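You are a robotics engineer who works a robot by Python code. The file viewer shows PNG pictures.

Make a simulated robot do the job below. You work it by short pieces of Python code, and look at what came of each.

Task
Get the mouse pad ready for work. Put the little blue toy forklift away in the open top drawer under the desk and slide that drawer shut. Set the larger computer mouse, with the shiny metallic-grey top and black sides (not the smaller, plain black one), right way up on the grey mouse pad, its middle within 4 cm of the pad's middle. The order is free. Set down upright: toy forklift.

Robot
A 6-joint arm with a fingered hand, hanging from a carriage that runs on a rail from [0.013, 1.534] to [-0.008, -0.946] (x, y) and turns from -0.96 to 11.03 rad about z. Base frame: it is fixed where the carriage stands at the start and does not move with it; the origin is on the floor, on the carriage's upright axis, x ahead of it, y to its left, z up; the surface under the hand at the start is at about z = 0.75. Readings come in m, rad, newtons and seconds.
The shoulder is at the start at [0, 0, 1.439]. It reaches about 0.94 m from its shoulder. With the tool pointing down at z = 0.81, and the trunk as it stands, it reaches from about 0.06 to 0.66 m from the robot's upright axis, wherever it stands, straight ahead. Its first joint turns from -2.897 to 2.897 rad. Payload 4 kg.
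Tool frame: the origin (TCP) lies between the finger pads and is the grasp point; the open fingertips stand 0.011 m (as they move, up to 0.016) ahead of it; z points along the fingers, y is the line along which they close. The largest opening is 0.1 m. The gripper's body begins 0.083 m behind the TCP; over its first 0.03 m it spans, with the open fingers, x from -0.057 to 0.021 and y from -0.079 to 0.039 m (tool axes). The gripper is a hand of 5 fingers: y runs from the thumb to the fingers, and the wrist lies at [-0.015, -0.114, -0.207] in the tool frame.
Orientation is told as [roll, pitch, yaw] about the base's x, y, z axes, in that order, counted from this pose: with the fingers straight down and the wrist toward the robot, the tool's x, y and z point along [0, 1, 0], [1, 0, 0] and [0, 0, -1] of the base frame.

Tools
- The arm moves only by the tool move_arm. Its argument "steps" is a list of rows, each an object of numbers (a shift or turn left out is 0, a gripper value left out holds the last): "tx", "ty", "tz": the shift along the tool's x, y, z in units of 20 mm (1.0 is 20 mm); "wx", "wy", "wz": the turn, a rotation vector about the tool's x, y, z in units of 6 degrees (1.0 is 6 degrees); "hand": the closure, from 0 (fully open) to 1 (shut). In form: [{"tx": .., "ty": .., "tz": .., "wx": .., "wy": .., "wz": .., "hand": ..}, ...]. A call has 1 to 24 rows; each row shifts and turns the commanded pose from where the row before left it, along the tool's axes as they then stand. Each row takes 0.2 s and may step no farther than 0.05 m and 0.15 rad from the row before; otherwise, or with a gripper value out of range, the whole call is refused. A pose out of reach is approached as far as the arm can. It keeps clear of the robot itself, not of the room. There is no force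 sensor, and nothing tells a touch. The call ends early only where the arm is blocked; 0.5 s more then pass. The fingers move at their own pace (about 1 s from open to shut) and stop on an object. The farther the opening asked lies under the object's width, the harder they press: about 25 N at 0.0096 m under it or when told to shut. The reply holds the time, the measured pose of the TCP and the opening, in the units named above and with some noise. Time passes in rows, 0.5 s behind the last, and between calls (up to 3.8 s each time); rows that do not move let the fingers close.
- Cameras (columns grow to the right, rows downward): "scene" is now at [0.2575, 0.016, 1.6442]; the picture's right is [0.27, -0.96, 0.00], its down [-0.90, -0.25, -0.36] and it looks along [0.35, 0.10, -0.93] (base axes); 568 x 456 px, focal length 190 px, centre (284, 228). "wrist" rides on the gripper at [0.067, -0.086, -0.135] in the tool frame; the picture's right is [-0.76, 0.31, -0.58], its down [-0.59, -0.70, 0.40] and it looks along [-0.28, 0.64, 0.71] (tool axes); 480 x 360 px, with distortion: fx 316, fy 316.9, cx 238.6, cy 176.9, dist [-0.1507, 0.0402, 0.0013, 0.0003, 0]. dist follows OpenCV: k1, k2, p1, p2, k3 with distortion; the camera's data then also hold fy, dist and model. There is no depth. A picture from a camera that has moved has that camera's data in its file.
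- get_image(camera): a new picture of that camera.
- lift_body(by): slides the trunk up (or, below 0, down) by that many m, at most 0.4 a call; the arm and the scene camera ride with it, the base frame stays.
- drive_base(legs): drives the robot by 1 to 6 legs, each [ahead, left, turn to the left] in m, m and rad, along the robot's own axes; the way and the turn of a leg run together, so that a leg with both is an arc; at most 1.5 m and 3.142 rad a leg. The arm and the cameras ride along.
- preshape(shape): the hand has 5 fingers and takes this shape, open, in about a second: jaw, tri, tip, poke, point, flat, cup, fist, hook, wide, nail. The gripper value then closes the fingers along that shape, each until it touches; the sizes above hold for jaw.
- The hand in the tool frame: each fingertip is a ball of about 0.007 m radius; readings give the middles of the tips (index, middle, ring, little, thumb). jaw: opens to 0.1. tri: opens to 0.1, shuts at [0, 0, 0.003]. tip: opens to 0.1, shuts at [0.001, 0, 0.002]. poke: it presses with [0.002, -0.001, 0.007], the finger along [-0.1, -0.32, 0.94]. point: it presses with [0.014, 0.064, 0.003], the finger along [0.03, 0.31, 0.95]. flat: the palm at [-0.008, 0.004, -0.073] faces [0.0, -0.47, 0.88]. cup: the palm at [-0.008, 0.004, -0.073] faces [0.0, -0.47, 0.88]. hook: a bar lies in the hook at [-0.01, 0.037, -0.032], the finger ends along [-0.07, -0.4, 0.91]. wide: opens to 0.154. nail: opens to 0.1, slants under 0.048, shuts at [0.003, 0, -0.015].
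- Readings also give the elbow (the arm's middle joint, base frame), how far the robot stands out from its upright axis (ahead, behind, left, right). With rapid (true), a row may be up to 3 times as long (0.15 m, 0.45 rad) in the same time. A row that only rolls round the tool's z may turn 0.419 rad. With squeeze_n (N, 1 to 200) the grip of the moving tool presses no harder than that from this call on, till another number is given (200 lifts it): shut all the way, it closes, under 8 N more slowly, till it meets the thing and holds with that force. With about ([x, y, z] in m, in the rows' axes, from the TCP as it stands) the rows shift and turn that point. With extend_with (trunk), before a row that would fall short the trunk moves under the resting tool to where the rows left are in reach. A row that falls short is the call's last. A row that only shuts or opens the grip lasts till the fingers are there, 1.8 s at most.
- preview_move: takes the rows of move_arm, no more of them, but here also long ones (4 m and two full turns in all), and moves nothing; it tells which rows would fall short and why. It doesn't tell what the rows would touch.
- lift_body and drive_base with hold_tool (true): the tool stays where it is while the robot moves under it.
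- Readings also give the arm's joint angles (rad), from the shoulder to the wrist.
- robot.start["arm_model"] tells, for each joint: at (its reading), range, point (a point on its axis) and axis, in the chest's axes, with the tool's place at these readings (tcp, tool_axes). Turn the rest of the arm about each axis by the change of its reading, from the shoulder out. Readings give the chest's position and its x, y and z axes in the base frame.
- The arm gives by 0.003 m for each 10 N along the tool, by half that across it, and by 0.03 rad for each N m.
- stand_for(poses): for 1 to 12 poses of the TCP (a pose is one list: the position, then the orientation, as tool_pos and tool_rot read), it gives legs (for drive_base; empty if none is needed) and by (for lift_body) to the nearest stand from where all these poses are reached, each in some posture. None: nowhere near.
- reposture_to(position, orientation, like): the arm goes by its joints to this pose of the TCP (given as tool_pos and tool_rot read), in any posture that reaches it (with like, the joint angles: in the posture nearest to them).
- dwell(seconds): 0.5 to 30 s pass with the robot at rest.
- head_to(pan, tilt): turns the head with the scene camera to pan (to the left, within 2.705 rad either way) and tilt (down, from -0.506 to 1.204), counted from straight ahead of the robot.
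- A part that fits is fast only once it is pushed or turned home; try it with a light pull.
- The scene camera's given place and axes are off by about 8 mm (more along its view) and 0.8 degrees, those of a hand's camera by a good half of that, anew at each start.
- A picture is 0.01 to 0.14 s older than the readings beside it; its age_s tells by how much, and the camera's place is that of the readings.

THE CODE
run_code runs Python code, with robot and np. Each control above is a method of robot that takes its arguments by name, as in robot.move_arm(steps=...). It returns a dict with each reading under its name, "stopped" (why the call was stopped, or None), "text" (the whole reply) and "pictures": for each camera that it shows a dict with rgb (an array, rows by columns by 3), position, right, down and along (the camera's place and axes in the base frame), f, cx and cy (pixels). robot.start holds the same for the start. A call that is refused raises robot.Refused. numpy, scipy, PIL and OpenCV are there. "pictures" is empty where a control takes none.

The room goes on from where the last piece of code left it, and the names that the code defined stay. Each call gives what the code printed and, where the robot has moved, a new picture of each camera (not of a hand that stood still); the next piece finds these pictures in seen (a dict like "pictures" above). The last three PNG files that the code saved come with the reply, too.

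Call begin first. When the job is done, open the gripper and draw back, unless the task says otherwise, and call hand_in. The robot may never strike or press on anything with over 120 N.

Request:
begin()

```text
The code runs in /workdir/runs/start0.
time: 0.0
tool_pos: [0.4599, -0.0673, 0.9805]
tool_rot: [0.0, 0.001, 0.0]
gripper_width: 0.1001
shape: jaw
fingertips: [[0.0061, 0.0553, 0.0004], [-0.0113, 0.0575, 0.0038], [-0.0279, 0.057, 0.0], [-0.0432, 0.0522, -0.0212], [0.0008, -0.058, 0.0024]]
joint angles: [0.449, 0.19, 0.0, 1.941, -1.435, -1.304, 1.063]
elbow: [0.0953, -0.0457, 1.0774]
trunk travel left (down, up): [-0.472, 0.128]
robot x, y, heading: [0.0007, 0.0019, 0.002]
stands out: [0.532, 0.095, 0.095, 0.206]
chest position: [-0.0003, 0.0002, 1.4392]
chest axes: [[1.0, 0.0, 0.0], [0.0, 1.0, 0.0], [0.0, 0.0, 1.0]]
head pan, tilt: [0.271, 1.201]
at 0 s; pictures: scene, wrist
```

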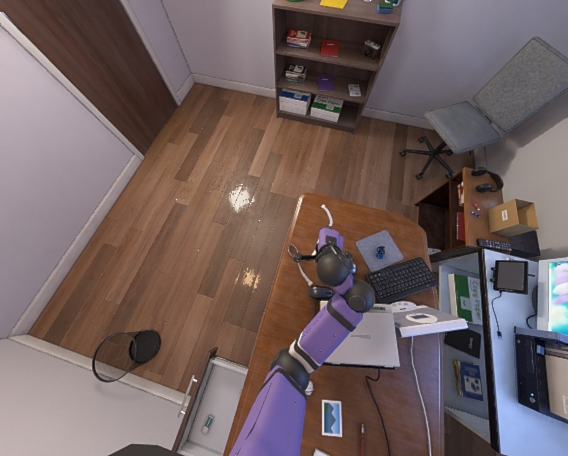

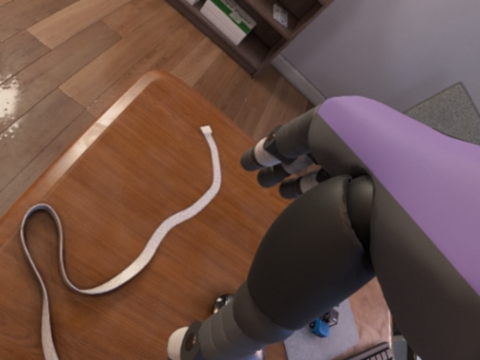

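```python
from PIL import Image
import cv2, json
s=robot.start
print(s.keys())
for k,v in s.items():
    if k not in('pictures','text'): print(k,v)
for k,p in s['pictures'].items():
    print(k,{a:b for a,b in p.items() if a!='rgb'})
def save(img,name,sc=2,crop=None):
    if crop: 
        x0,y0,x1,y1=crop; img=img[y0:y1,x0:x1]
    im=Image.fromarray(img).resize((int(img.shape[1]*sc),int(img.shape[0]*sc)),Image.LANCZOS); im.save(name)
save(s['pictures']['scene']['rgb'],'a.png',4,(170,170,480,456))
```

```text
dict_keys(['stopped', 'text', 'time', 'tool_pos', 'tool_rot', 'gripper_width', 'shape', 'fingertips', 'joint angles', 'elbow', 'trunk travel left (down, up)', 'robot x, y, heading', 'stands out', 'chest position', 'chest axes', 'head pan, tilt', 'pictures', 'arm_model'])
stopped None
time 0.0
tool_pos [0.4599, -0.0673, 0.9805]
tool_rot [0.0, 0.001, 0.0]
gripper_width 0.1001
shape jaw
fingertips [[0.0061, 0.0553, 0.0004], [-0.0113, 0.0575, 0.0038], [-0.0279, 0.057, 0.0], [-0.0432, 0.0522, -0.0212], [0.0008, -0.058, 0.0024]]
joint angles [0.449, 0.19, 0.0, 1.941, -1.435, -1.304, 1.063]
elbow [0.0953, -0.0457, 1.0774]
trunk travel left (down, up) [-0.472, 0.128]
robot x, y, heading [0.0007, 0.0019, 0.002]
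stands out [0.532, 0.095, 0.095, 0.206]
chest position [-0.0003, 0.0002, 1.4392]
chest axes [[1.0, 0.0, 0.0], [0.0, 1.0, 0.0], [0.0, 0.0, 1.0]]
head pan, tilt [0.271, 1.201]
arm_model {'at': [0.4489, 0.18989, 0.0, 1.94028, -1.43518, -1.30411, 1.06291], 'range': [[-2.86234, 2.86234], [-1.15192, 2.16421], [0.0, 0.0], [0.03491, 2.56563], [-1.46608, 1.46608], [-2.00713, 2.00713], [-3.00197, 3.00197]], 'point': [[0.0, 0.0, 0.1028], [0.0, 0.0, 0.0], [0.0189, -0.0091, -0.1093], [0.0963, -0.0464, -0.3574], [0.3049, -0.1469, -0.2566], [0.3466, -0.0811, -0.251], [0.3887, -0.0811, -0.3069]], 'axis': [[0.0, 0.0, -1.0], [-0.434, -0.9009, 0.0], [0.0, 0.0, 0.0], [-0.434, -0.9009, 0.0], [0.4781, -0.2303, -0.8476], [0.6979, -0.4863, 0.5258], [0.6017, -0.0001, -0.7987]], 'slides': [False, False, False, False, False, False, False], 'tcp': [0.4608, -0.0661, -0.458], 'tool_axes': [[0.0, 1.0, -0.0001], [1.0, 0.0, -0.0001], [-0.0001, -0.0001, -1.0]]}
scene {'position': array([0.2575, 0.016 , 1.6442]), 'right': array([ 0.2669, -0.9637,  0.    ]), 'down': array([-0.8982, -0.2488, -0.3624]), 'along': array([ 0.3492,  0.0967, -0.932 ]), 'f': 190.3, 'cx': 284.0, 'cy': 228.0, 'age_s': 0.024}
wrist {'position': array([3.7590e-01, 4.0000e-04, 1.1156e+00]), 'right': array([ 0.3068, -0.7559,  0.5783]), 'down': array([-0.7034, -0.5894, -0.3972]), 'along': array([ 0.6412, -0.2848, -0.7126]), 'f': 316.0, 'cx': 238.6, 'cy': 176.9, 'fy': 316.9, 'dist': array([-0.1507,  0.0402,  0.0013,  0.0003,  0.    ]), 'model': 'radial', 'age_s': 0.039}
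at 0 s; pictures: a.png
```

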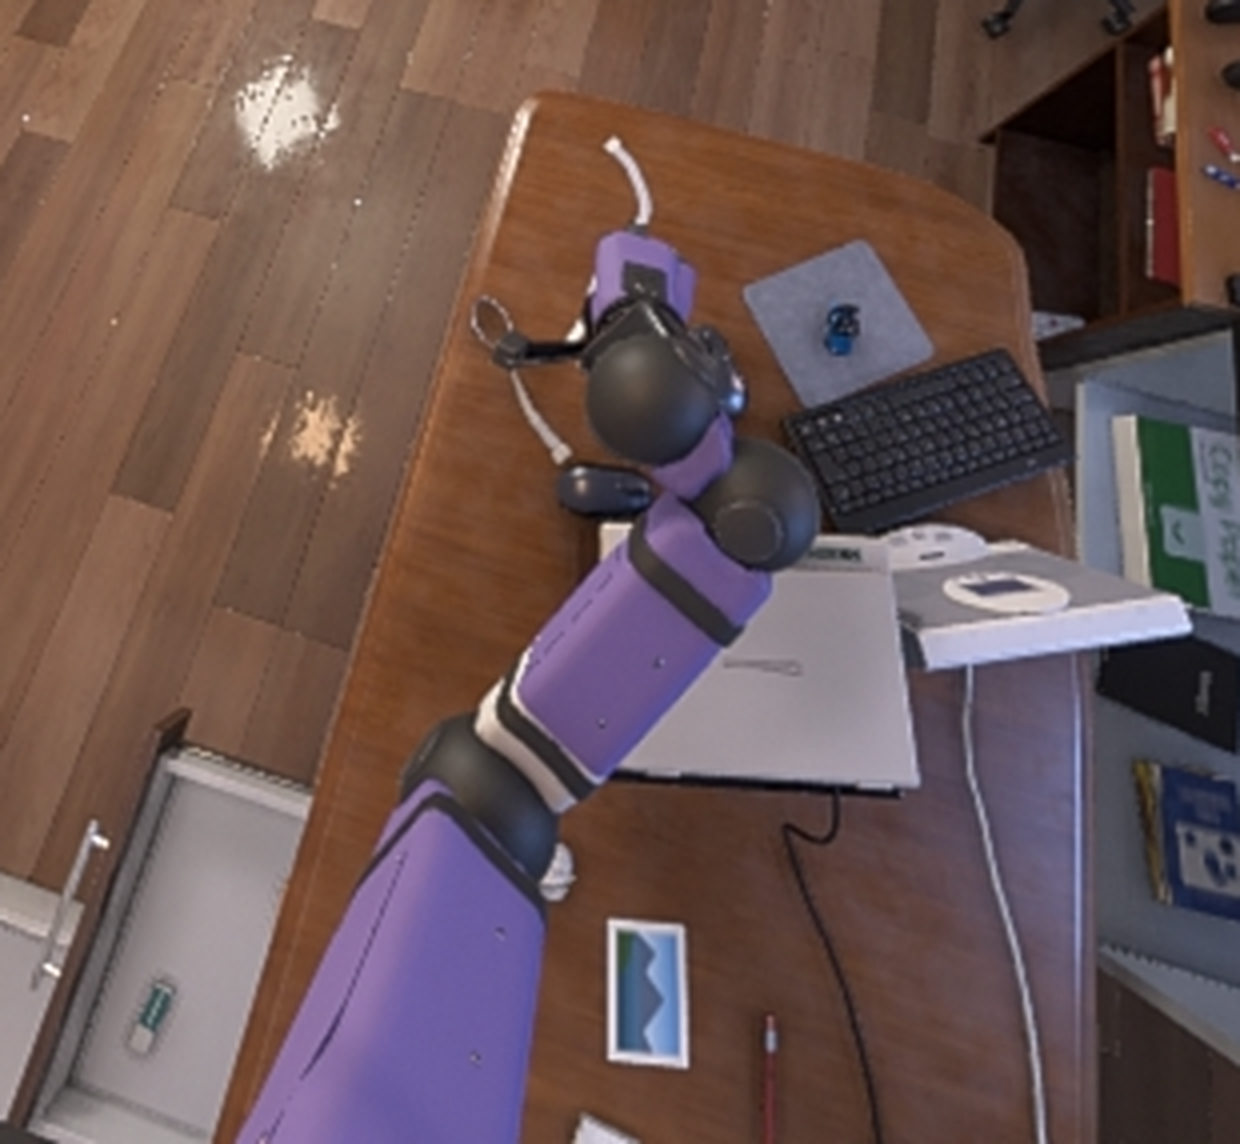

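```python
from scipy.spatial.transform import Rotation as Rot
np.set_printoptions(precision=4,suppress=True)
def ray(p,u,v):
    if 'dist' in p:
        K=np.array([[p['f'],0,p['cx']],[0,p.get('fy',p['f']),p['cy']],[0,0,1.]])
        x,y=cv2.undistortPointsIter(np.array([[[u,v]]],float),K,np.array(p['dist']),None,None,(cv2.TERM_CRITERIA_COUNT|cv2.TERM_CRITERIA_EPS,50,1e-9))[0,0]
    else:
        x,y=(u-p['cx'])/p['f'],(v-p['cy'])/p['f']
    d=np.array(p['along'])+x*np.array(p['right'])+y*np.array(p['down'])
    return np.array(p['position']),d/np.linalg.norm(d)
def onz(p,u,v,z=0.75):
    o,d=ray(p,u,v); return o+d*(z-o[2])/d[2]
def proj(p,X):
    X=np.atleast_2d(X)-p['position']
    c=np.stack([X@p['right'],X@p['down'],X@p['along']],1)
    K=np.array([[p['f'],0,p['cx']],[0,p.get('fy',p['f']),p['cy']],[0,0,1.]])
    return cv2.projectPoints(c,np.zeros(3),np.zeros(3),K,np.array(p.get('dist',np.zeros(5))))[0][:,0]
def tri(obs):
    A=np.zeros((3,3));b=np.zeros(3);rs=[]
    for p,u,v in obs:
        o,d=ray(p,u,v);M=np.eye(3)-np.outer(d,d);A+=M;b+=M@o;rs.append((o,M))
    X=np.linalg.solve(A,b)
    return X,[round(float(np.linalg.norm(M@(X-o))),4) for o,M in rs]
R0=np.array([[0,1,0],[1,0,0],[0,0,-1.]]).T
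def rpy2R(r): return Rot.from_euler('xyz',r).as_matrix()@R0
def R2rpy(R): return Rot.from_matrix(R@R0.T).as_euler('xyz')
S0=s['pictures']['scene']
def c4(x,y): return (170+x/4-0.5,170+y/4-0.5)
for n,(x,y) in dict(pad1=(742,292),pad2=(862,240),pad3=(935,352),pad4=(808,408),fork=(842,335),mouse_small=(605,490),mouse2=(725,375),desk1=(530,95),desk2=(215,1140),desk3=(1030,260),lap1=(600,525),lap2=(917,785)).items():
    print(n,onz(S0,*c4(x,y)))
for n,(x,y) in dict(d1=(185,715),d2=(10,1130),d3=(310,795),h1=(93,825),h2=(40,980)).items():
    print(n,onz(S0,*c4(x,y),0.68))
```

```text
pad1 [ 0.6119 -0.2466  0.75  ]
pad2 [ 0.7202 -0.3826  0.75  ]
pad3 [ 0.5988 -0.4779  0.75  ]
pad4 [ 0.4924 -0.3393  0.75  ]
fork [ 0.5902 -0.3694  0.75  ]
mouse_small [ 0.3412 -0.1309  0.75  ]
mouse2 [ 0.5049 -0.2412  0.75  ]
desk1 [0.8136 0.0686 0.75  ]
desk2 [-0.2705  0.087   0.75  ]
desk3 [ 0.749  -0.5862  0.75  ]
lap1 [ 0.304  -0.1328  0.75  ]
lap2 [ 0.1527 -0.4815  0.75  ]
d1 [-0.0034  0.2528  0.68  ]
d2 [-0.3565  0.2793  0.68  ]
d3 [-0.0357  0.097   0.68  ]
h1 [-0.1209  0.3065  0.68  ]
h2 [-0.2501  0.3022  0.68  ]
at 0 s; pictures: none, as the robot has not moved
```

```python
def st(r):
    global last
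    last=r
    print('t',r['time'],'stop',r['stopped'],'pos',r['tool_pos'],'rot',r['tool_rot'],'w',r['gripper_width'],'base',r['robot x, y, heading'],'q',r['joint angles'],'elb',r['elbow'],'chest',r['chest position'])
    return r
r=st(robot.drive_base(legs=[[0,0.3,0]]))
r=st(robot.head_to(pan=-0.6,tilt=1.2))
print(r['text'])
P1=robot.get_image(camera='scene')
print(P1.keys())
```

```text
t 2.2 stop None pos [0.4644, 0.2334, 0.9809] rot [0.001, 0.0, -0.002] w 0.1001 base [0.0027, 0.2975, -0.007] q [0.449, 0.19, 0.0, 1.941, -1.435, -1.304, 1.063] elb [0.0987, 0.2534, 1.0823] chest [0.0035, 0.3002, 1.4396]
t 3.8 stop None pos [0.4644, 0.2339, 0.9809] rot [0.001, 0.0, -0.002] w 0.1001 base [0.001, 0.3007, -0.003] q [0.449, 0.19, 0.0, 1.941, -1.435, -1.304, 1.063] elb [0.0994, 0.2534, 1.0822] chest [0.0036, 0.3004, 1.4386]
time: 3.8
tool_pos: [0.4644, 0.2339, 0.9809]
tool_rot: [0.001, 0.0, -0.002]
gripper_width: 0.1001
shape: jaw
fingertips: [[0.0061, 0.0553, 0.0004], [-0.0113, 0.0575, 0.0038], [-0.0279, 0.057, 0.0], [-0.0432, 0.0522, -0.0212], [0.0008, -0.058, 0.0024]]
joint angles: [0.449, 0.19, 0.0, 1.941, -1.435, -1.304, 1.063]
elbow: [0.0994, 0.2534, 1.0822]
trunk travel left (down, up): [-0.472, 0.128]
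robot x, y, heading: [0.001, 0.3007, -0.003]
stands out: [0.532, 0.095, 0.095, 0.206]
chest position: [0.0036, 0.3004, 1.4386]
chest axes: [[1.0, -0.0028, 0.0], [0.0028, 1.0, 0.0], [0.0, 0.0, 1.0]]
head pan, tilt: [-0.6, 1.201]
dict_keys(['stopped', 'text', 'taken', 'pictures'])
at 4 s; pictures: scene, wrist
```

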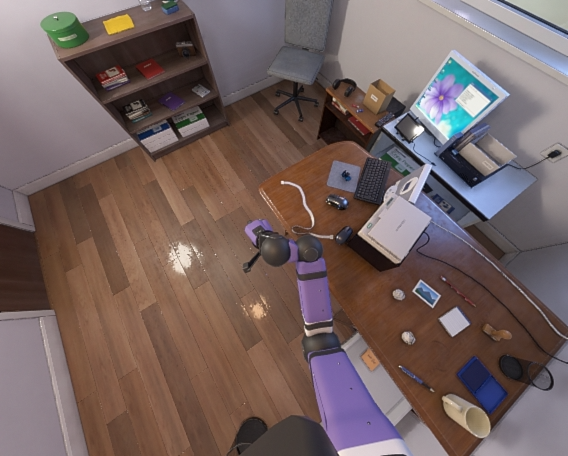

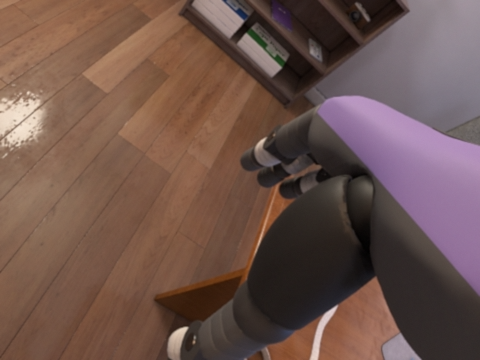

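```python
S1=seen['scene']; print({a:b for a,b in S1.items() if a!='rgb'})
save(S1['rgb'],'a.png',6,(250,130,450,290))
save(S1['rgb'],'b.png',4,(320,240,568,456))
```

```text
{'position': array([0.2523, 0.2661, 1.6443]), 'right': array([-0.5678, -0.8232,  0.    ]), 'down': array([-0.7672,  0.5292, -0.3624]), 'along': array([ 0.2983, -0.2058, -0.932 ]), 'f': 190.3, 'cx': 284.0, 'cy': 228.0, 'age_s': 0.025}
at 4 s; pictures: a.png, b.png
```

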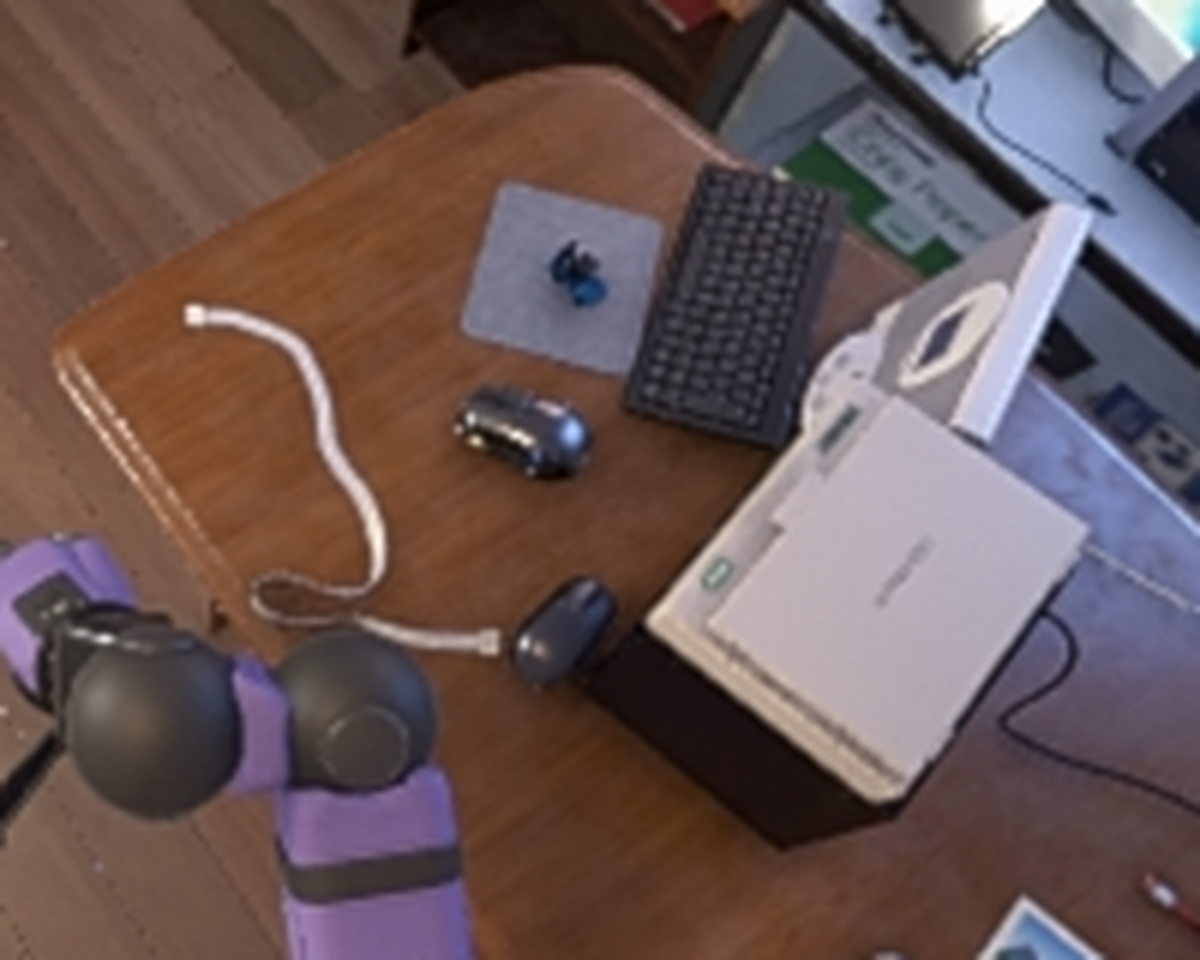

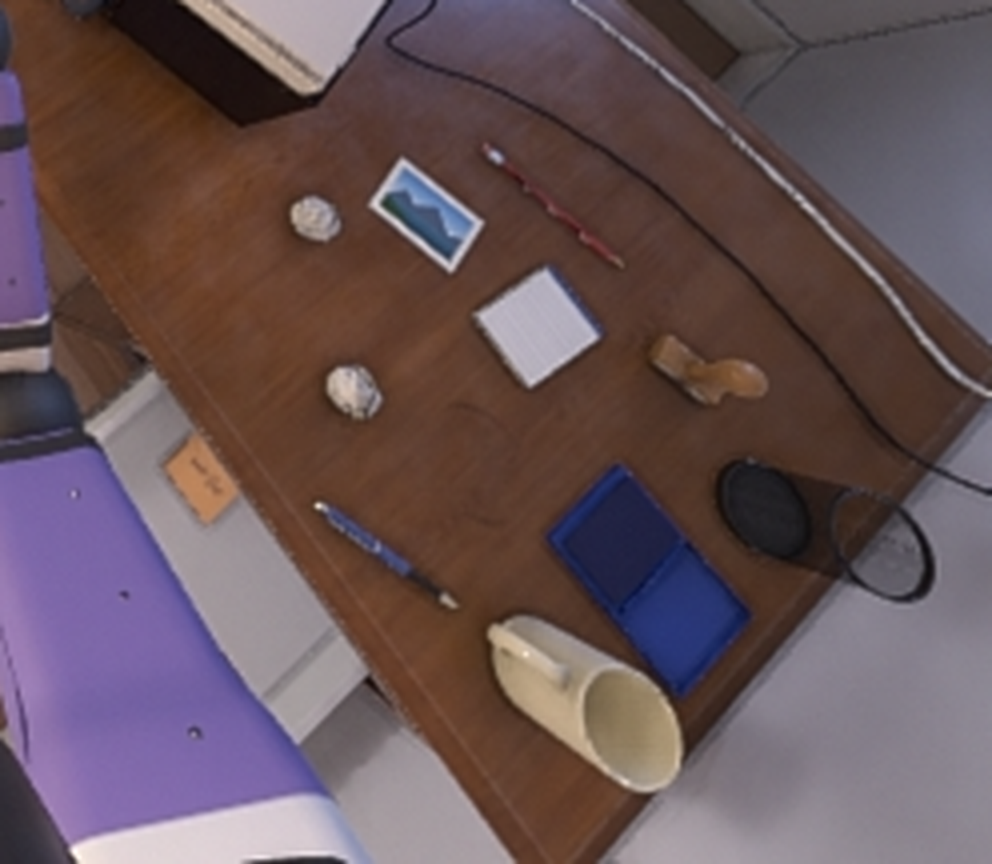

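```python
def c6(x,y): return (250+x/6-0.5,130+y/6-0.5)
pairs=dict(pad1=((742,292),(460,328)),pad2=((862,240),(503,180)),pad3=((935,352),(668,220)),
 kb=((1003,347),(708,163)),kb2=((780,423),(623,405)),cable=((612,145),(193,316)),cable2=((562,455),(490,642)),
 fork=((842,335),(580,278)),pr1=((600,525),(645,622)),pr2=((917,785),(1090,530)),mon1=((1190,600),(1060,202)),mon2=((925,668),(985,440)),mon3=((1192,630),(1093,210)))
for n,(a,b) in pairs.items():
    print(n,*tri([(S0,*c4(*a)),(S1,*c6(*b))]))
print('mouse',onz(S1,*c6(525,430),0.77),onz(S1,*c6(458,418),0.76),onz(S1,*c6(592,450),0.76))
print('printer base',onz(S1,*c6(585,680)),onz(S1,*c6(785,848)))
```

```text
pad1 [ 0.5844 -0.2237  0.8286] [0.0034, 0.0034]
pad2 [ 0.6744 -0.3405  0.8456] [0.0032, 0.0032]
pad3 [ 0.5574 -0.4166  0.8612] [0.001, 0.001]
kb [ 0.5802 -0.4819  0.8658] [0.0013, 0.0013]
kb2 [ 0.4474 -0.2756  0.845 ] [0.0029, 0.0029]
cable [ 0.7275 -0.0478  0.8233] [0.0009, 0.0009]
cable2 [ 0.3579 -0.069   0.8215] [0.0014, 0.0014]
fork [ 0.5595 -0.3298  0.8428] [0.0036, 0.0036]
pr1 [ 0.2936 -0.0958  0.9723] [0.0012, 0.0012]
pr2 [ 0.1836 -0.3339  1.0154] [0.0001, 0.0001]
mon1 [ 0.3619 -0.5496  0.9854] [0.0008, 0.0008]
mon2 [ 0.2598 -0.3442  0.9995] [0.0019, 0.0019]
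mon3 [ 0.3375 -0.5205  1.0194] [0.0024, 0.0024]
mouse [ 0.4988 -0.2398  0.77  ] [ 0.5444 -0.2047  0.76  ] [ 0.4532 -0.2808  0.76  ]
printer base [ 0.2994 -0.141   0.75  ] [ 0.1095 -0.1781  0.75  ]
at 4 s; pictures: none, as the robot has not moved
```

```python
SC=[S0,S1]
def snap(cam='scene'):
    return robot.get_image(camera=cam)['pictures'][cam]
for pan,tilt in [(-1.3,1.2),(-2.0,1.2),(-2.6,1.2),(-1.3,0.8)]:
    robot.head_to(pan=pan,tilt=tilt); robot.dwell(seconds=0.5); SC.append(snap())
r=st(robot.drive_base(legs=[[0,0.35,0]]))
for pan,tilt in [(-0.6,1.2),(-1.3,0.8),(-2.5,1.0),(-1.9,1.2)]:
    robot.head_to(pan=pan,tilt=tilt); robot.dwell(seconds=0.5); SC.append(snap())
Image.fromarray(np.vstack([np.hstack([p['rgb'] for p in SC[2:4]]),np.hstack([p['rgb'] for p in SC[4:6]])])).save('a.png')
Image.fromarray(np.vstack([np.hstack([p['rgb'] for p in SC[6:8]]),np.hstack([p['rgb'] for p in SC[8:10]])])).save('b.png')
```

```text
t 14.1 stop None pos [0.4664, 0.5833, 0.9806] rot [0.001, 0.0, -0.004] w 0.1001 base [0.0062, 0.6541, -0.006] q [0.449, 0.19, 0.0, 1.941, -1.435, -1.304, 1.063] elb [0.0997, 0.605, 1.0806] chest [0.0056, 0.6512, 1.4381]
at 22 s; pictures: scene, wrist, a.png, b.png
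```

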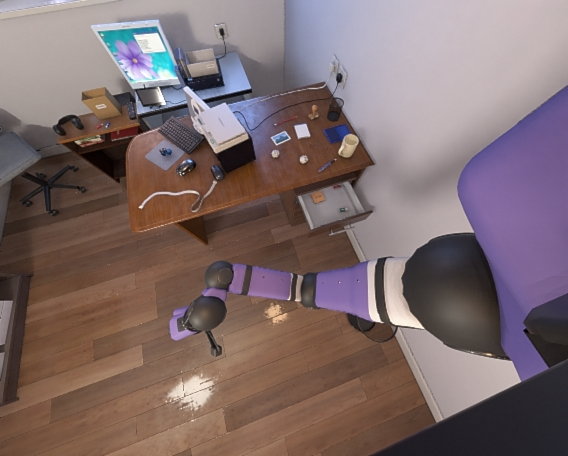

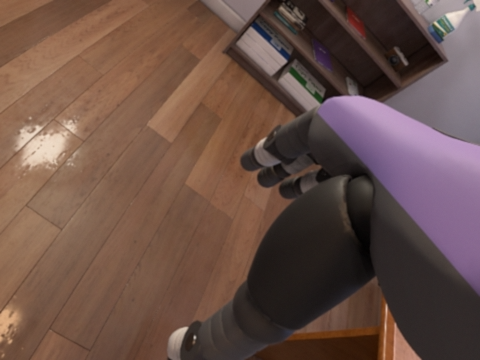

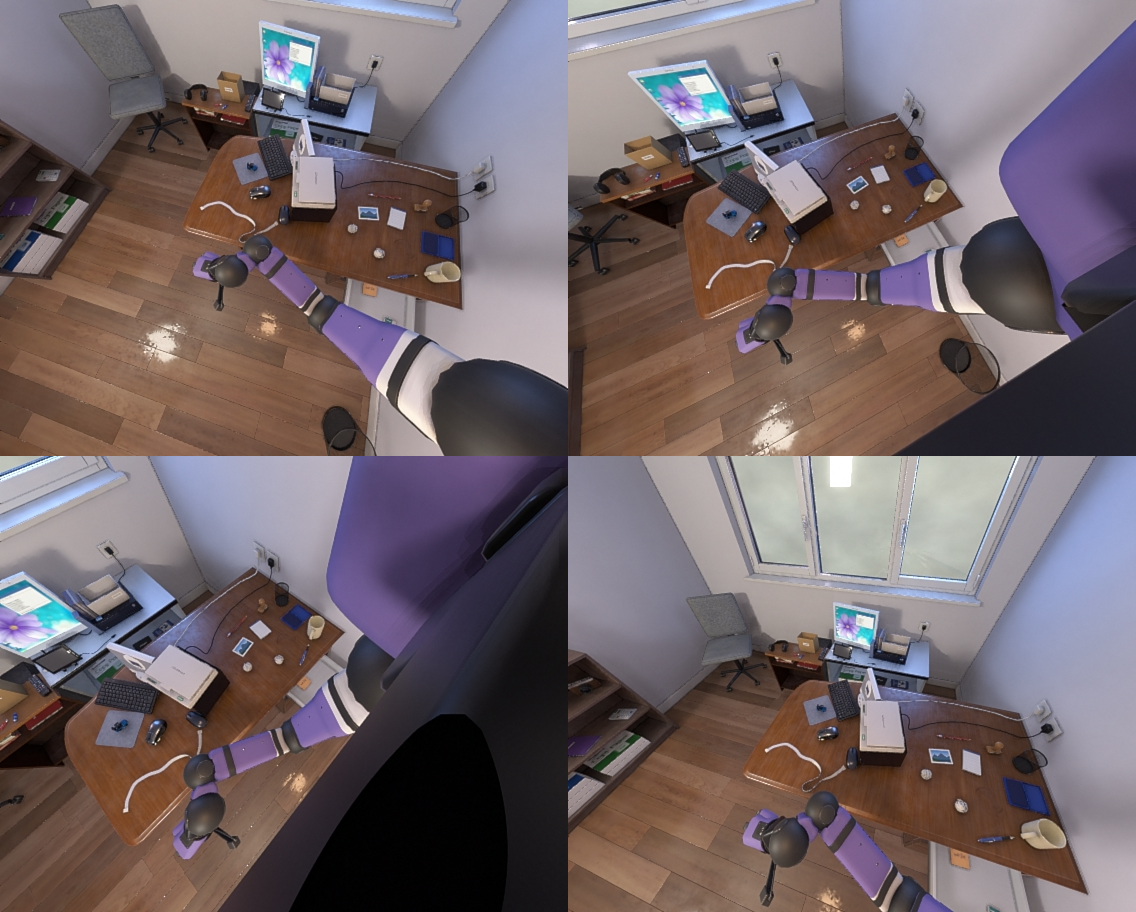

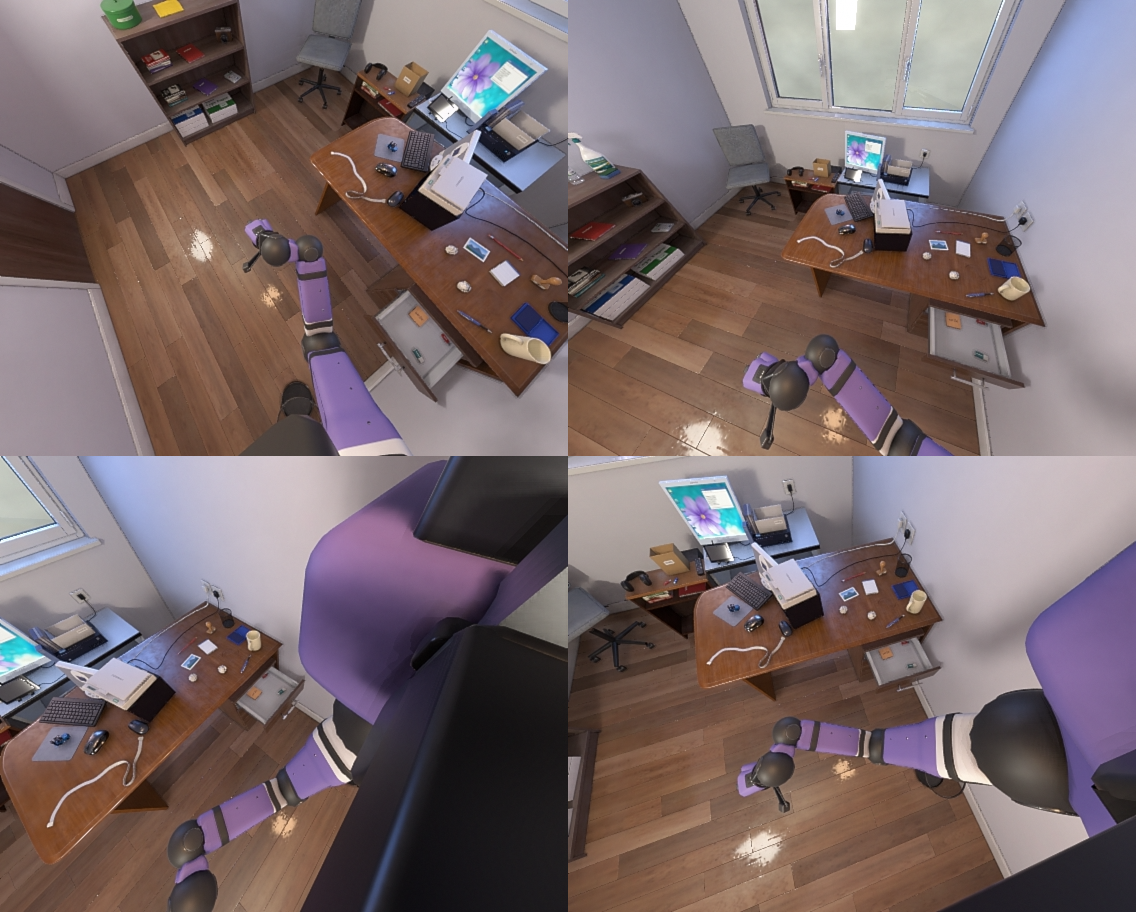

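```python
from scipy.optimize import least_squares
sift=cv2.SIFT_create(contrastThreshold=0.02)
def feats(p,sc=2):
    if '_f' in p: return p['_f']
    g=cv2.cvtColor(p['rgb'],cv2.COLOR_RGB2GRAY); g=cv2.resize(g,None,fx=sc,fy=sc,interpolation=cv2.INTER_CUBIC)
    k,d=sift.detectAndCompute(g,None)
    pts=(np.array([x.pt for x in k])+0.5-0.25)/sc-0.5
    p['_f']=(pts,d); return p['_f']
def match(p,q,ratio=0.75):
    a,da=feats(p);b,db=feats(q)
    m=cv2.BFMatcher().knnMatch(da,db,k=2)
    g=[(x.queryIdx,x.trainIdx) for x,y in m if x.distance<ratio*y.distance]
    g=np.array(g).reshape(-1,2); return a[g[:,0]],b[g[:,1]]
def normd(p,uv):
    uv=np.asarray(uv,float).reshape(-1,1,2)
    K=np.array([[p['f'],0,p['cx']],[0,p.get('fy',p['f']),p['cy']],[0,0,1.]])
    x=cv2.undistortPointsIter(uv,K,np.array(p.get('dist',np.zeros(5))),None,None,(cv2.TERM_CRITERIA_COUNT|cv2.TERM_CRITERIA_EPS,50,1e-9))[:,0]
    d=np.c_[x,np.ones(len(x))]; return d/np.linalg.norm(d,axis=1,keepdims=True)
def campose(p,x):
    R=np.stack([p['right'],p['down'],p['along']],1)
    return np.array(p['position'])+R@x[3:6], R@Rot.from_rotvec(x[:3]).as_matrix()
def corr(p,x):
    o,R=campose(p,x); q=dict(p); q['position']=o;q['right'],q['down'],q['along']=R.T; return q
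def pairres(p,q,a,b,x):
    o1,R1=campose(p,x);o2,R2=campose(q,x)
    d1=a@R1.T;d2=b@R2.T;t=o2-o1
    n1=np.cross(t,d1);n2=np.cross(t,d2)
    e=np.sum(n1*d2,1)
    return e/np.sqrt(np.sum(n1**2,1)+np.sum(n2**2,1))*p['f']
def depth(p,q,a,b,x):
    o1,R1=campose(p,x);o2,R2=campose(q,x)
    d1=a@R1.T;d2=b@R2.T;t=o2-o1
    c=np.sum(d1*d2,1); l1=(d1@t-c*(d2@t))/(1-c*c+1e-12); return l1,o1+d1*l1[:,None]
M=[]
for i in range(len(SC)):
    for j in range(i+1,len(SC)):
        if np.linalg.norm(SC[i]['position']-SC[j]['position'])<0.1: continue
        a,b=match(SC[i],SC[j])
        if len(a)<5: continue
        a=normd(SC[i],a);b=normd(SC[j],b)
        e=pairres(SC[i],SC[j],a,b,np.zeros(6)); l,X=depth(SC[i],SC[j],a,b,np.zeros(6))
        k=(abs(e)<6)&(l>0.6)&(l<5)
        if k.sum()>5: M.append((i,j,a[k],b[k]))
print([(i,j,len(a)) for i,j,a,b in M])
def f(x): return np.concatenate([pairres(SC[i],SC[j],a,b,x) for i,j,a,b in M]+[x[:3]/0.014,x[3:]/0.008])
sol=least_squares(f,np.zeros(6),loss='cauchy',f_scale=0.5,x_scale=0.01)
XS=sol.x;print(XS,np.degrees(XS[:3]),np.median(abs(f(np.zeros(6)))),np.median(abs(f(XS))))
print(np.sqrt(np.diag(np.linalg.inv(sol.jac.T@sol.jac)))*0.3)
for n,(a,b) in pairs.items():
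    print(n,*tri([(corr(S0,XS),*c4(*a)),(corr(S1,XS),*c6(*b))]))
```

```text
[(0, 1, 247), (0, 2, 113), (0, 3, 59), (0, 4, 32), (0, 5, 67), (0, 6, 165), (0, 7, 45), (0, 8, 9), (0, 9, 39), (1, 6, 504), (1, 7, 183), (1, 8, 39), (1, 9, 167), (2, 6, 182), (2, 7, 209), (2, 8, 49), (2, 9, 261), (3, 6, 74), (3, 7, 101), (3, 8, 101), (3, 9, 284), (4, 6, 50), (4, 7, 68), (4, 8, 159), (4, 9, 154), (5, 6, 85), (5, 7, 324), (5, 8, 37), (5, 9, 113), (6, 8, 79)]
[-0.0189 -0.0004  0.0003  0.0045  0.0015 -0.0065] [-1.0811 -0.0207  0.0188] 0.6832092544794446 0.12354491049474538
[0.0003 0.0002 0.0002 0.0003 0.0006 0.0011]
pad1 [ 0.5918 -0.2533  0.7605] [0.0024, 0.0024]
pad2 [ 0.6913 -0.3818  0.7729] [0.0016, 0.0016]
pad3 [ 0.567  -0.4686  0.7854] [0.0007, 0.0007]
kb [ 0.5936 -0.5433  0.7856] [0.0007, 0.0007]
kb2 [ 0.4449 -0.3109  0.7772] [0.0022, 0.0022]
cable [ 0.7428 -0.0621  0.7592] [0.0002, 0.0002]
cable2 [ 0.3467 -0.085   0.762 ] [0.0011, 0.0011]
fork [ 0.5671 -0.3708  0.7706] [0.0024, 0.0024]
pr1 [ 0.2801 -0.1124  0.9304] [0.0008, 0.0008]
pr2 [ 0.1619 -0.3749  0.9657] [0.0, 0.0]
mon1 [ 0.3575 -0.6278  0.9109] [0.0003, 0.0003]
mon2 [ 0.2443 -0.3866  0.9464] [0.0017, 0.0017]
mon3 [ 0.3307 -0.5931  0.9516] [0.0016, 0.0016]
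at 22 s; pictures: none, as the robot has not moved
```

```python
SCc=[corr(p,XS) for p in SC]
PT=[]
for i,j,a,b in M:
    e=pairres(SC[i],SC[j],a,b,XS); l,X=depth(SC[i],SC[j],a,b,XS); PT.append(X[abs(e)<0.4])
PT=np.vstack(PT)
k=(PT[:,0]>-0.4)&(PT[:,0]<0.8)&(PT[:,1]>-0.6)&(PT[:,1]<0.05)&(PT[:,2]>0.6)
h,e=np.histogram(PT[k,2],np.arange(0.7,1.05,0.01));print(list(zip(e.round(2),h)))
k=(abs(PT[:,2])<0.1); print('floor',np.median(PT[k,2]))
def ortho(p,z,xr,yr,res=0.001,grid=0.05):
    # picture: right=+x... up=+y
    xs=np.arange(xr[0],xr[1],res); ys=np.arange(yr[1],yr[0],-res)
    Xg,Yg=np.meshgrid(xs,ys); P=np.c_[Xg.ravel(),Yg.ravel(),np.full(Xg.size,z)]-p['position']
    c=np.stack([P@p['right'],P@p['down'],P@p['along']],1); x=c[:,0]/c[:,2];y=c[:,1]/c[:,2]
    bad=c[:,2]<=0
    if 'dist' in p:
        k1,k2,p1,p2,k3=p['dist'];r2=x*x+y*y;g=1+k1*r2+k2*r2*r2; bad|=r2>1.6
        x,y=x*g+2*p1*x*y+p2*(r2+2*x*x),y*g+p1*(r2+2*y*y)+2*p2*x*y
    u=p['f']*x+p['cx'];v=p.get('fy',p['f'])*y+p['cy'];u[bad]=-10
    im=cv2.remap(p['rgb'],u.reshape(Xg.shape).astype('f4'),v.reshape(Xg.shape).astype('f4'),cv2.INTER_CUBIC)
    if grid:
        ov=im.copy()
        for gx in np.arange(np.ceil(xr[0]/grid)*grid,xr[1],grid):
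            c_=int(round((gx-xr[0])/res));cv2.line(ov,(c_,0),(c_,im.shape[0]),(0,255,0),1)
        for gy in np.arange(np.ceil(yr[0]/grid)*grid,yr[1],grid):
            c_=int(round((yr[1]-gy)/res));cv2.line(ov,(0,c_),(im.shape[1],c_),(0,255,0),1)
        im=cv2.addWeighted(ov,0.3,im,0.7,0)
        for gx in np.arange(np.ceil(xr[0]/grid)*grid,xr[1],grid):
            c_=int(round((gx-xr[0])/res));cv2.putText(im,'%.2f'%gx,(c_+2,12),0,0.4,(255,255,0),1)
        for gy in np.arange(np.ceil(yr[0]/grid)*grid,yr[1],grid):
            c_=int(round((yr[1]-gy)/res));cv2.putText(im,'%.2f'%gy,(2,c_-2),0,0.4,(255,255,0),1)
    return im
Image.fromarray(np.hstack([ortho(SCc[i],0.752,(0.2,0.85),(-0.65,0.1)) for i in (0,4)])).save('a.png')
save(SC[6]['rgb'],'b.png',7,(355,270,485,410))
save(SC[7]['rgb'],'c.png',7,(330,280,480,410))
```

```text
[(np.float64(0.7), np.int64(0)), (np.float64(0.71), np.int64(1)), (np.float64(0.72), np.int64(3)), (np.float64(0.73), np.int64(3)), (np.float64(0.74), np.int64(31)), (np.float64(0.75), np.int64(185)), (np.float64(0.76), np.int64(292)), (np.float64(0.77), np.int64(77)), (np.float64(0.78), np.int64(42)), (np.float64(0.79), np.int64(10)), (np.float64(0.8), np.int64(5)), (np.float64(0.81), np.int64(0)), (np.float64(0.82), np.int64(2)), (np.float64(0.83), np.int64(2)), (np.float64(0.84), np.int64(2)), (np.float64(0.85), np.int64(1)), (np.float64(0.86), np.int64(2)), (np.float64(0.87), np.int64(6)), (np.float64(0.88), np.int64(4)), (np.float64(0.89), np.int64(5)), (np.float64(0.9), np.int64(5)), (np.float64(0.91), np.int64(3)), (np.float64(0.92), np.int64(6)), (np.float64(0.93), np.int64(3)), (np.float64(0.94), np.int64(9)), (np.float64(0.95), np.int64(7)), (np.float64(0.96), np.int64(20)), (np.float64(0.97), np.int64(9)), (np.float64(0.98), np.int64(0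)), (np.float64(0.99), np.int64(0)), (np.float64(1.0), np.int64(0)), (np.float64(1.01), np.int64(0)), (np.float64(1.02), np.int64(0)), (np.float64(1.03), np.int64(0)), (np.float64(1.04), np.int64(1))]
floor 0.022159038199081715
at 22 s; pictures: a.png, b.png, c.png
```

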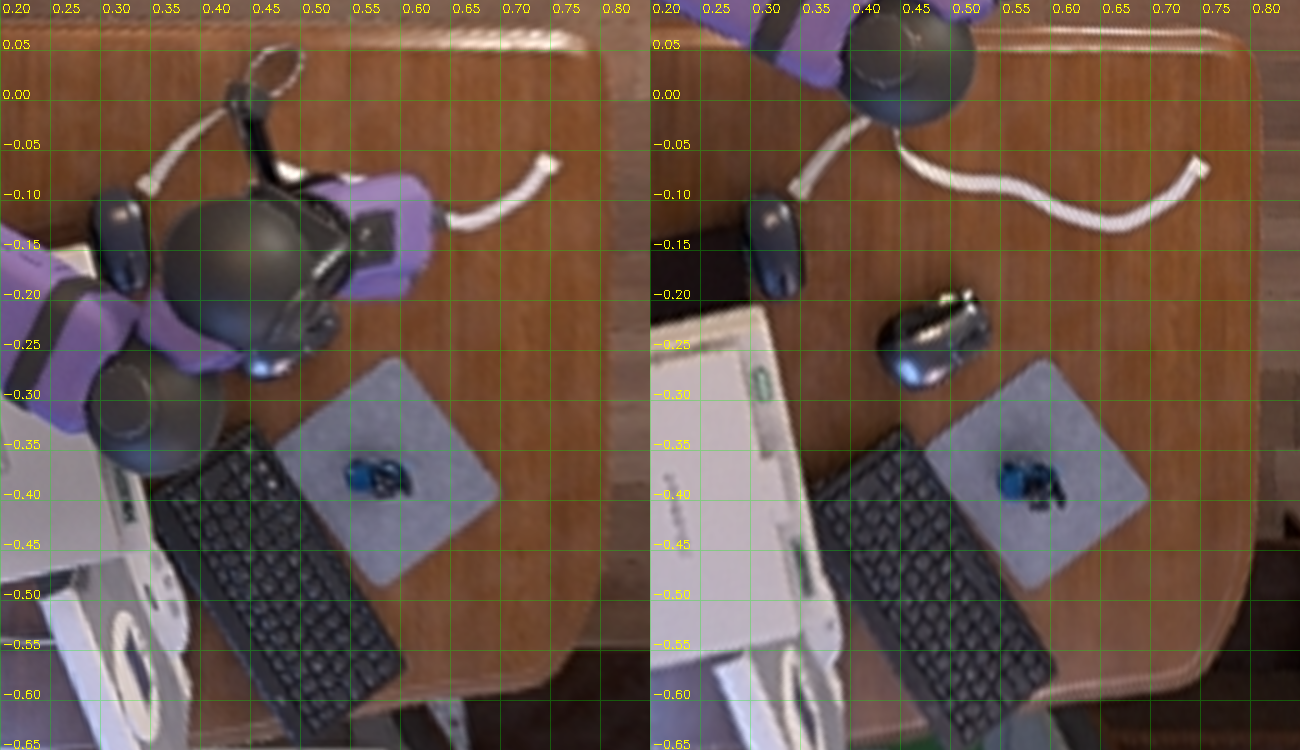

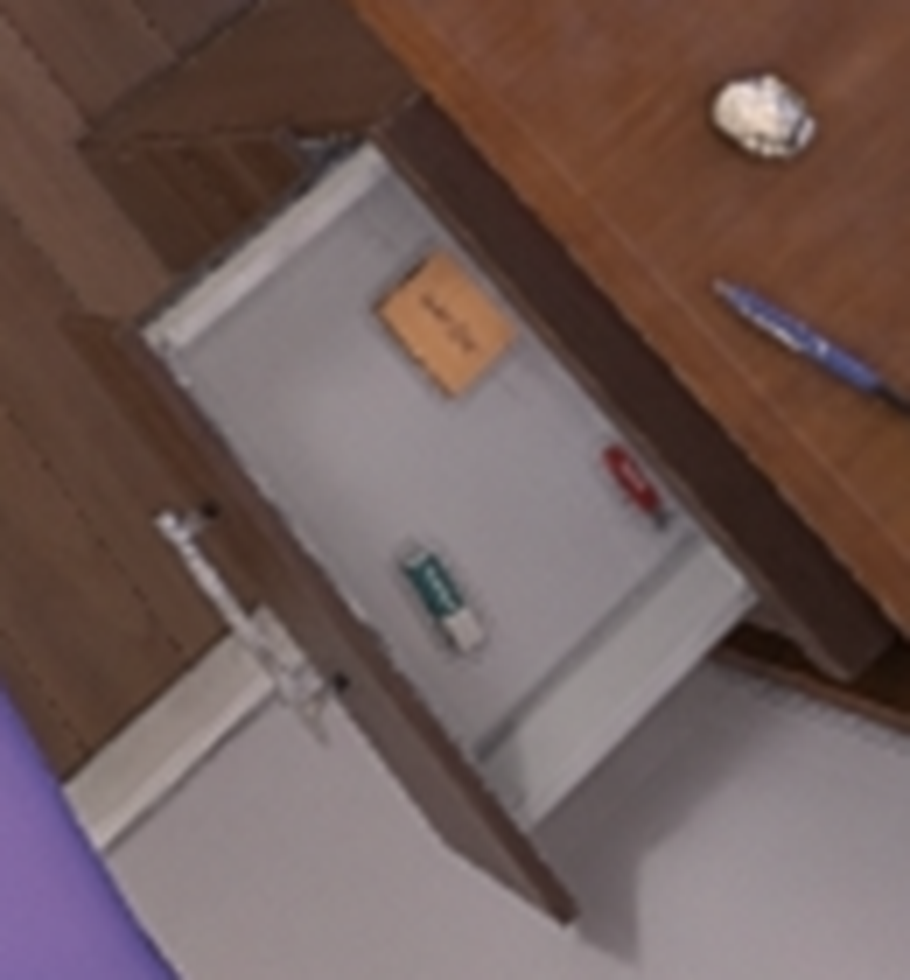

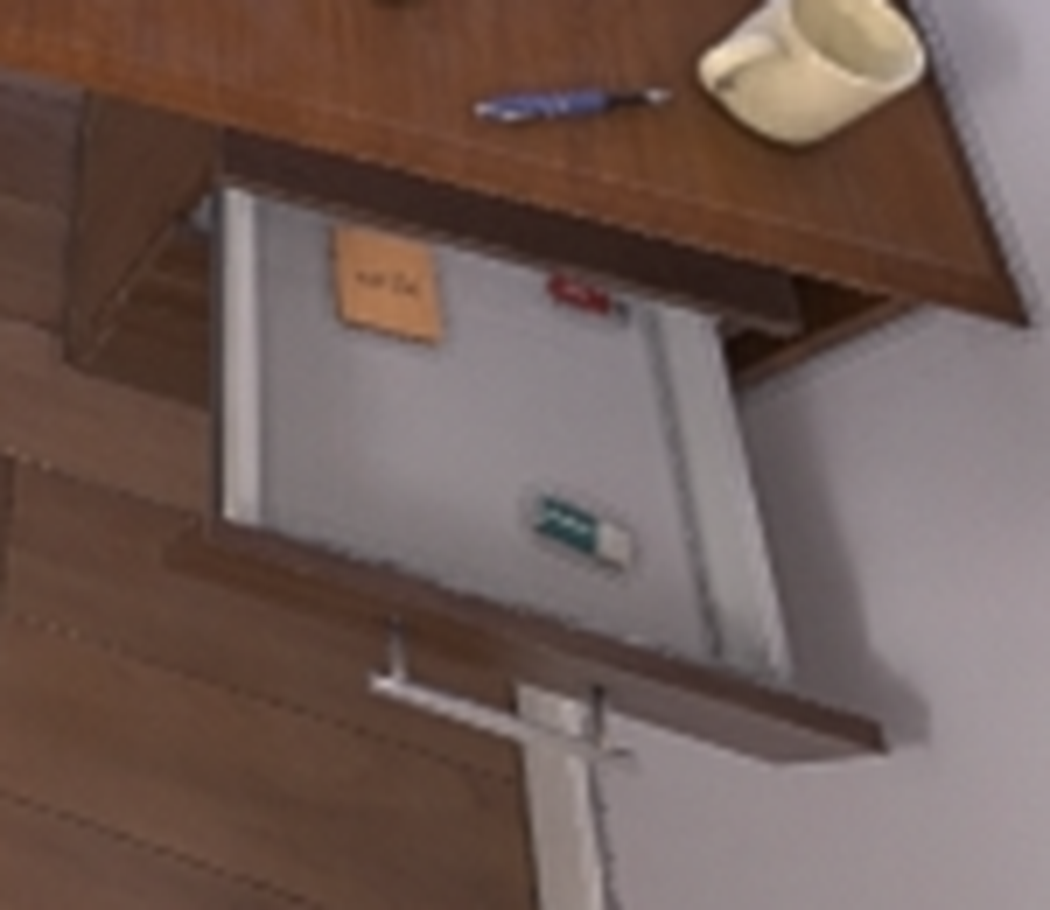

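```python
def cb(x,y): return (355+x/7-0.5,270+y/7-0.5)
def cc(x,y): return (330+x/7-0.5,280+y/7-0.5)
dp=dict(frontTopL_out=((118,325),(205,530),(183,708)),frontTopR_out=((568,925),(886,753),None),frontBotL=((62,315),(160,560),None),frontBotR=((440,842),(780,763),None),
 handleL=((163,517),(375,682),(93,825)),handleR=((325,738),(632,755),(38,985)),postL=((208,510),(393,622),None),postR=((340,682),(598,692),None),
 sideL_front=((145,335),(224,515),(168,752)),sideL_back=((370,142),(226,188),None),sideR_back=((755,595),(720,320),None),sideR_front=((525,828),(790,678),None),
 floorR_front=((480,758),(715,655),None),note1=((378,310),(338,318),None),note2=((455,396),(442,342),None),eraser=((435,588),(565,526),(157,1005)),usb=((632,480),(578,292),None),
 railbotR=((848,680),(800,333),None),railbotL=((372,135),(222,183),None))
for n,(a,b,c) in dp.items():
    obs=[(SCc[6],*cb(*a)),(SCc[7],*cc(*b))]
    if c: obs.append((SCc[0],*c4(*c)))
    print(n,*tri(obs))
print([p['position'] for p in SCc])
AM=s['arm_model']
def fk(q,chest=(0,0,1.439),head=0.):
    T=np.eye(4);pts=[]
    for i in range(7):
        p=np.array(AM['point'][i]);a=np.array(AM['axis'][i],float)
        pts.append(T[:3,:3]@p+T[:3,3])
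        if np.linalg.norm(a)<0.5: continue
        R=Rot.from_rotvec(a/np.linalg.norm(a)*(q[i]-AM['at'][i])).as_matrix()
        A=np.eye(4);A[:3,:3]=R;A[:3,3]=p-R@p;T=T@A
    tcp=T[:3,:3]@np.array(AM['tcp'])+T[:3,3];R=T[:3,:3]@np.array(AM['tool_axes']).T
    H=Rot.from_euler('z',head).as_matrix();c=np.array(chest)
    return H@tcp+c,H@R,np.array(pts)@H.T+c
print(fk(AM['at']))
```

```text
frontTopL_out [-0.0822  0.2881  0.5331] [0.0094, 0.0109, 0.0193]
frontTopR_out [-0.4351  0.3326  0.6716] [0.0013, 0.0013]
frontBotL [-0.0484  0.329   0.5848] [0.0008, 0.0008]
frontBotR [-0.5236  0.2994  0.4202] [0.0019, 0.0019]
handleL [-0.208   0.3465  0.5252] [0.0022, 0.0023, 0.0013]
handleR [-0.372   0.3442  0.5191] [0.0013, 0.0011, 0.0012]
postL [-0.2447  0.2985  0.47  ] [0.0012, 0.0012]
postR [-0.3499  0.3154  0.5313] [0.0008, 0.0008]
sideL_front [-0.1019  0.2807  0.5547] [0.002, 0.0029, 0.0024]
sideL_back [-0.0811  0.0743  0.6229] [0.0018, 0.0018]
sideR_back [-0.4522  0.0588  0.5831] [0.0041, 0.0041]
sideR_front [-0.4732  0.2759  0.5405] [0.0007, 0.0007]
floorR_front [-0.3809  0.2959  0.6205] [0.0001, 0.0001]
note1 [-0.1743  0.1381  0.589 ] [0.0004, 0.0004]
note2 [-0.2602  0.1219  0.5582] [0.0012, 0.0012]
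eraser [-0.3621  0.2073  0.5002] [0.0029, 0.0021, 0.0013]
usb [-0.3898  0.0382  0.5196] [0.0007, 0.0007]
railbotR [-0.4404  0.1036  0.6886] [0.0011, 0.0011]
railbotL [-0.0705  0.0833  0.6488] [0.002, 0.002]
[array([0.2551, 0.0106, 1.6497]), array([0.2466, 0.2645, 1.6498]), array([0.2135, 0.2448, 1.6498]), array([0.1756, 0.2511, 1.6498]), array([0.1586, 0.2657, 1.6498]), array([0.2205, 0.2193, 1.6779]), array([0.2487, 0.6159, 1.6497]), array([0.2227, 0.5708, 1.6777]), array([0.146 , 0.613 , 1.6623]), array([0.1827, 0.5999, 1.6497])]
(array([ 0.4608, -0.0661,  0.981 ]), array([[ 0.    ,  1.    , -0.0001],
       [ 1.    ,  0.    , -0.0001],
       [-0.0001, -0.0001, -1.    ]]), array([[ 0.    ,  0.    ,  1.5418],
       [ 0.    ,  0.    ,  1.439 ],
       [ 0.0189, -0.0091,  1.3297],
       [ 0.0963, -0.0464,  1.0816],
       [ 0.3049, -0.1469,  1.1824],
       [ 0.3466, -0.0811,  1.188 ],
       [ 0.3887, -0.0811,  1.1321]]))
at 22 s; pictures: none, as the robot has not moved
```

```python
r=st(robot.lift_body(by=-0.35))
for pan,tilt in [(-0.6,1.2),(-1.3,0.9),(-1.9,1.0)]:
    robot.head_to(pan=pan,tilt=tilt); robot.dwell(seconds=0.5); SC.append(snap())
r=st(robot.drive_base(legs=[[0,0.2,0]]))
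for pan,tilt in [(-1.0,0.9),(-1.9,0.8)]:
    robot.head_to(pan=pan,tilt=tilt); robot.dwell(seconds=0.5); SC.append(snap())
Image.fromarray(np.vstack([np.hstack([p['rgb'] for p in SC[10:12]]),np.hstack([p['rgb'] for p in SC[12:14]])])).save('a.png')
```

```text
t 27.2 stop None pos [0.4665, 0.5838, 0.6312] rot [0.001, 0.0, -0.002] w 0.1001 base [0.0062, 0.6546, -0.004] q [0.449, 0.187, 0.0, 1.939, -1.421, -1.304, 1.049] elb [0.0983, 0.6094, 0.7343] chest [0.005, 0.6527, 1.0896]
t 35.5 stop None pos [0.4685, 0.7825, 0.6313] rot [0.001, 0.0, -0.004] w 0.1001 base [0.0098, 0.8518, -0.003] q [0.449, 0.185, 0.0, 1.941, -1.417, -1.304, 1.045] elb [0.1009, 0.8041, 0.7317] chest [0.0076, 0.8503, 1.0892]
at 40 s; pictures: scene, wrist, a.png
```

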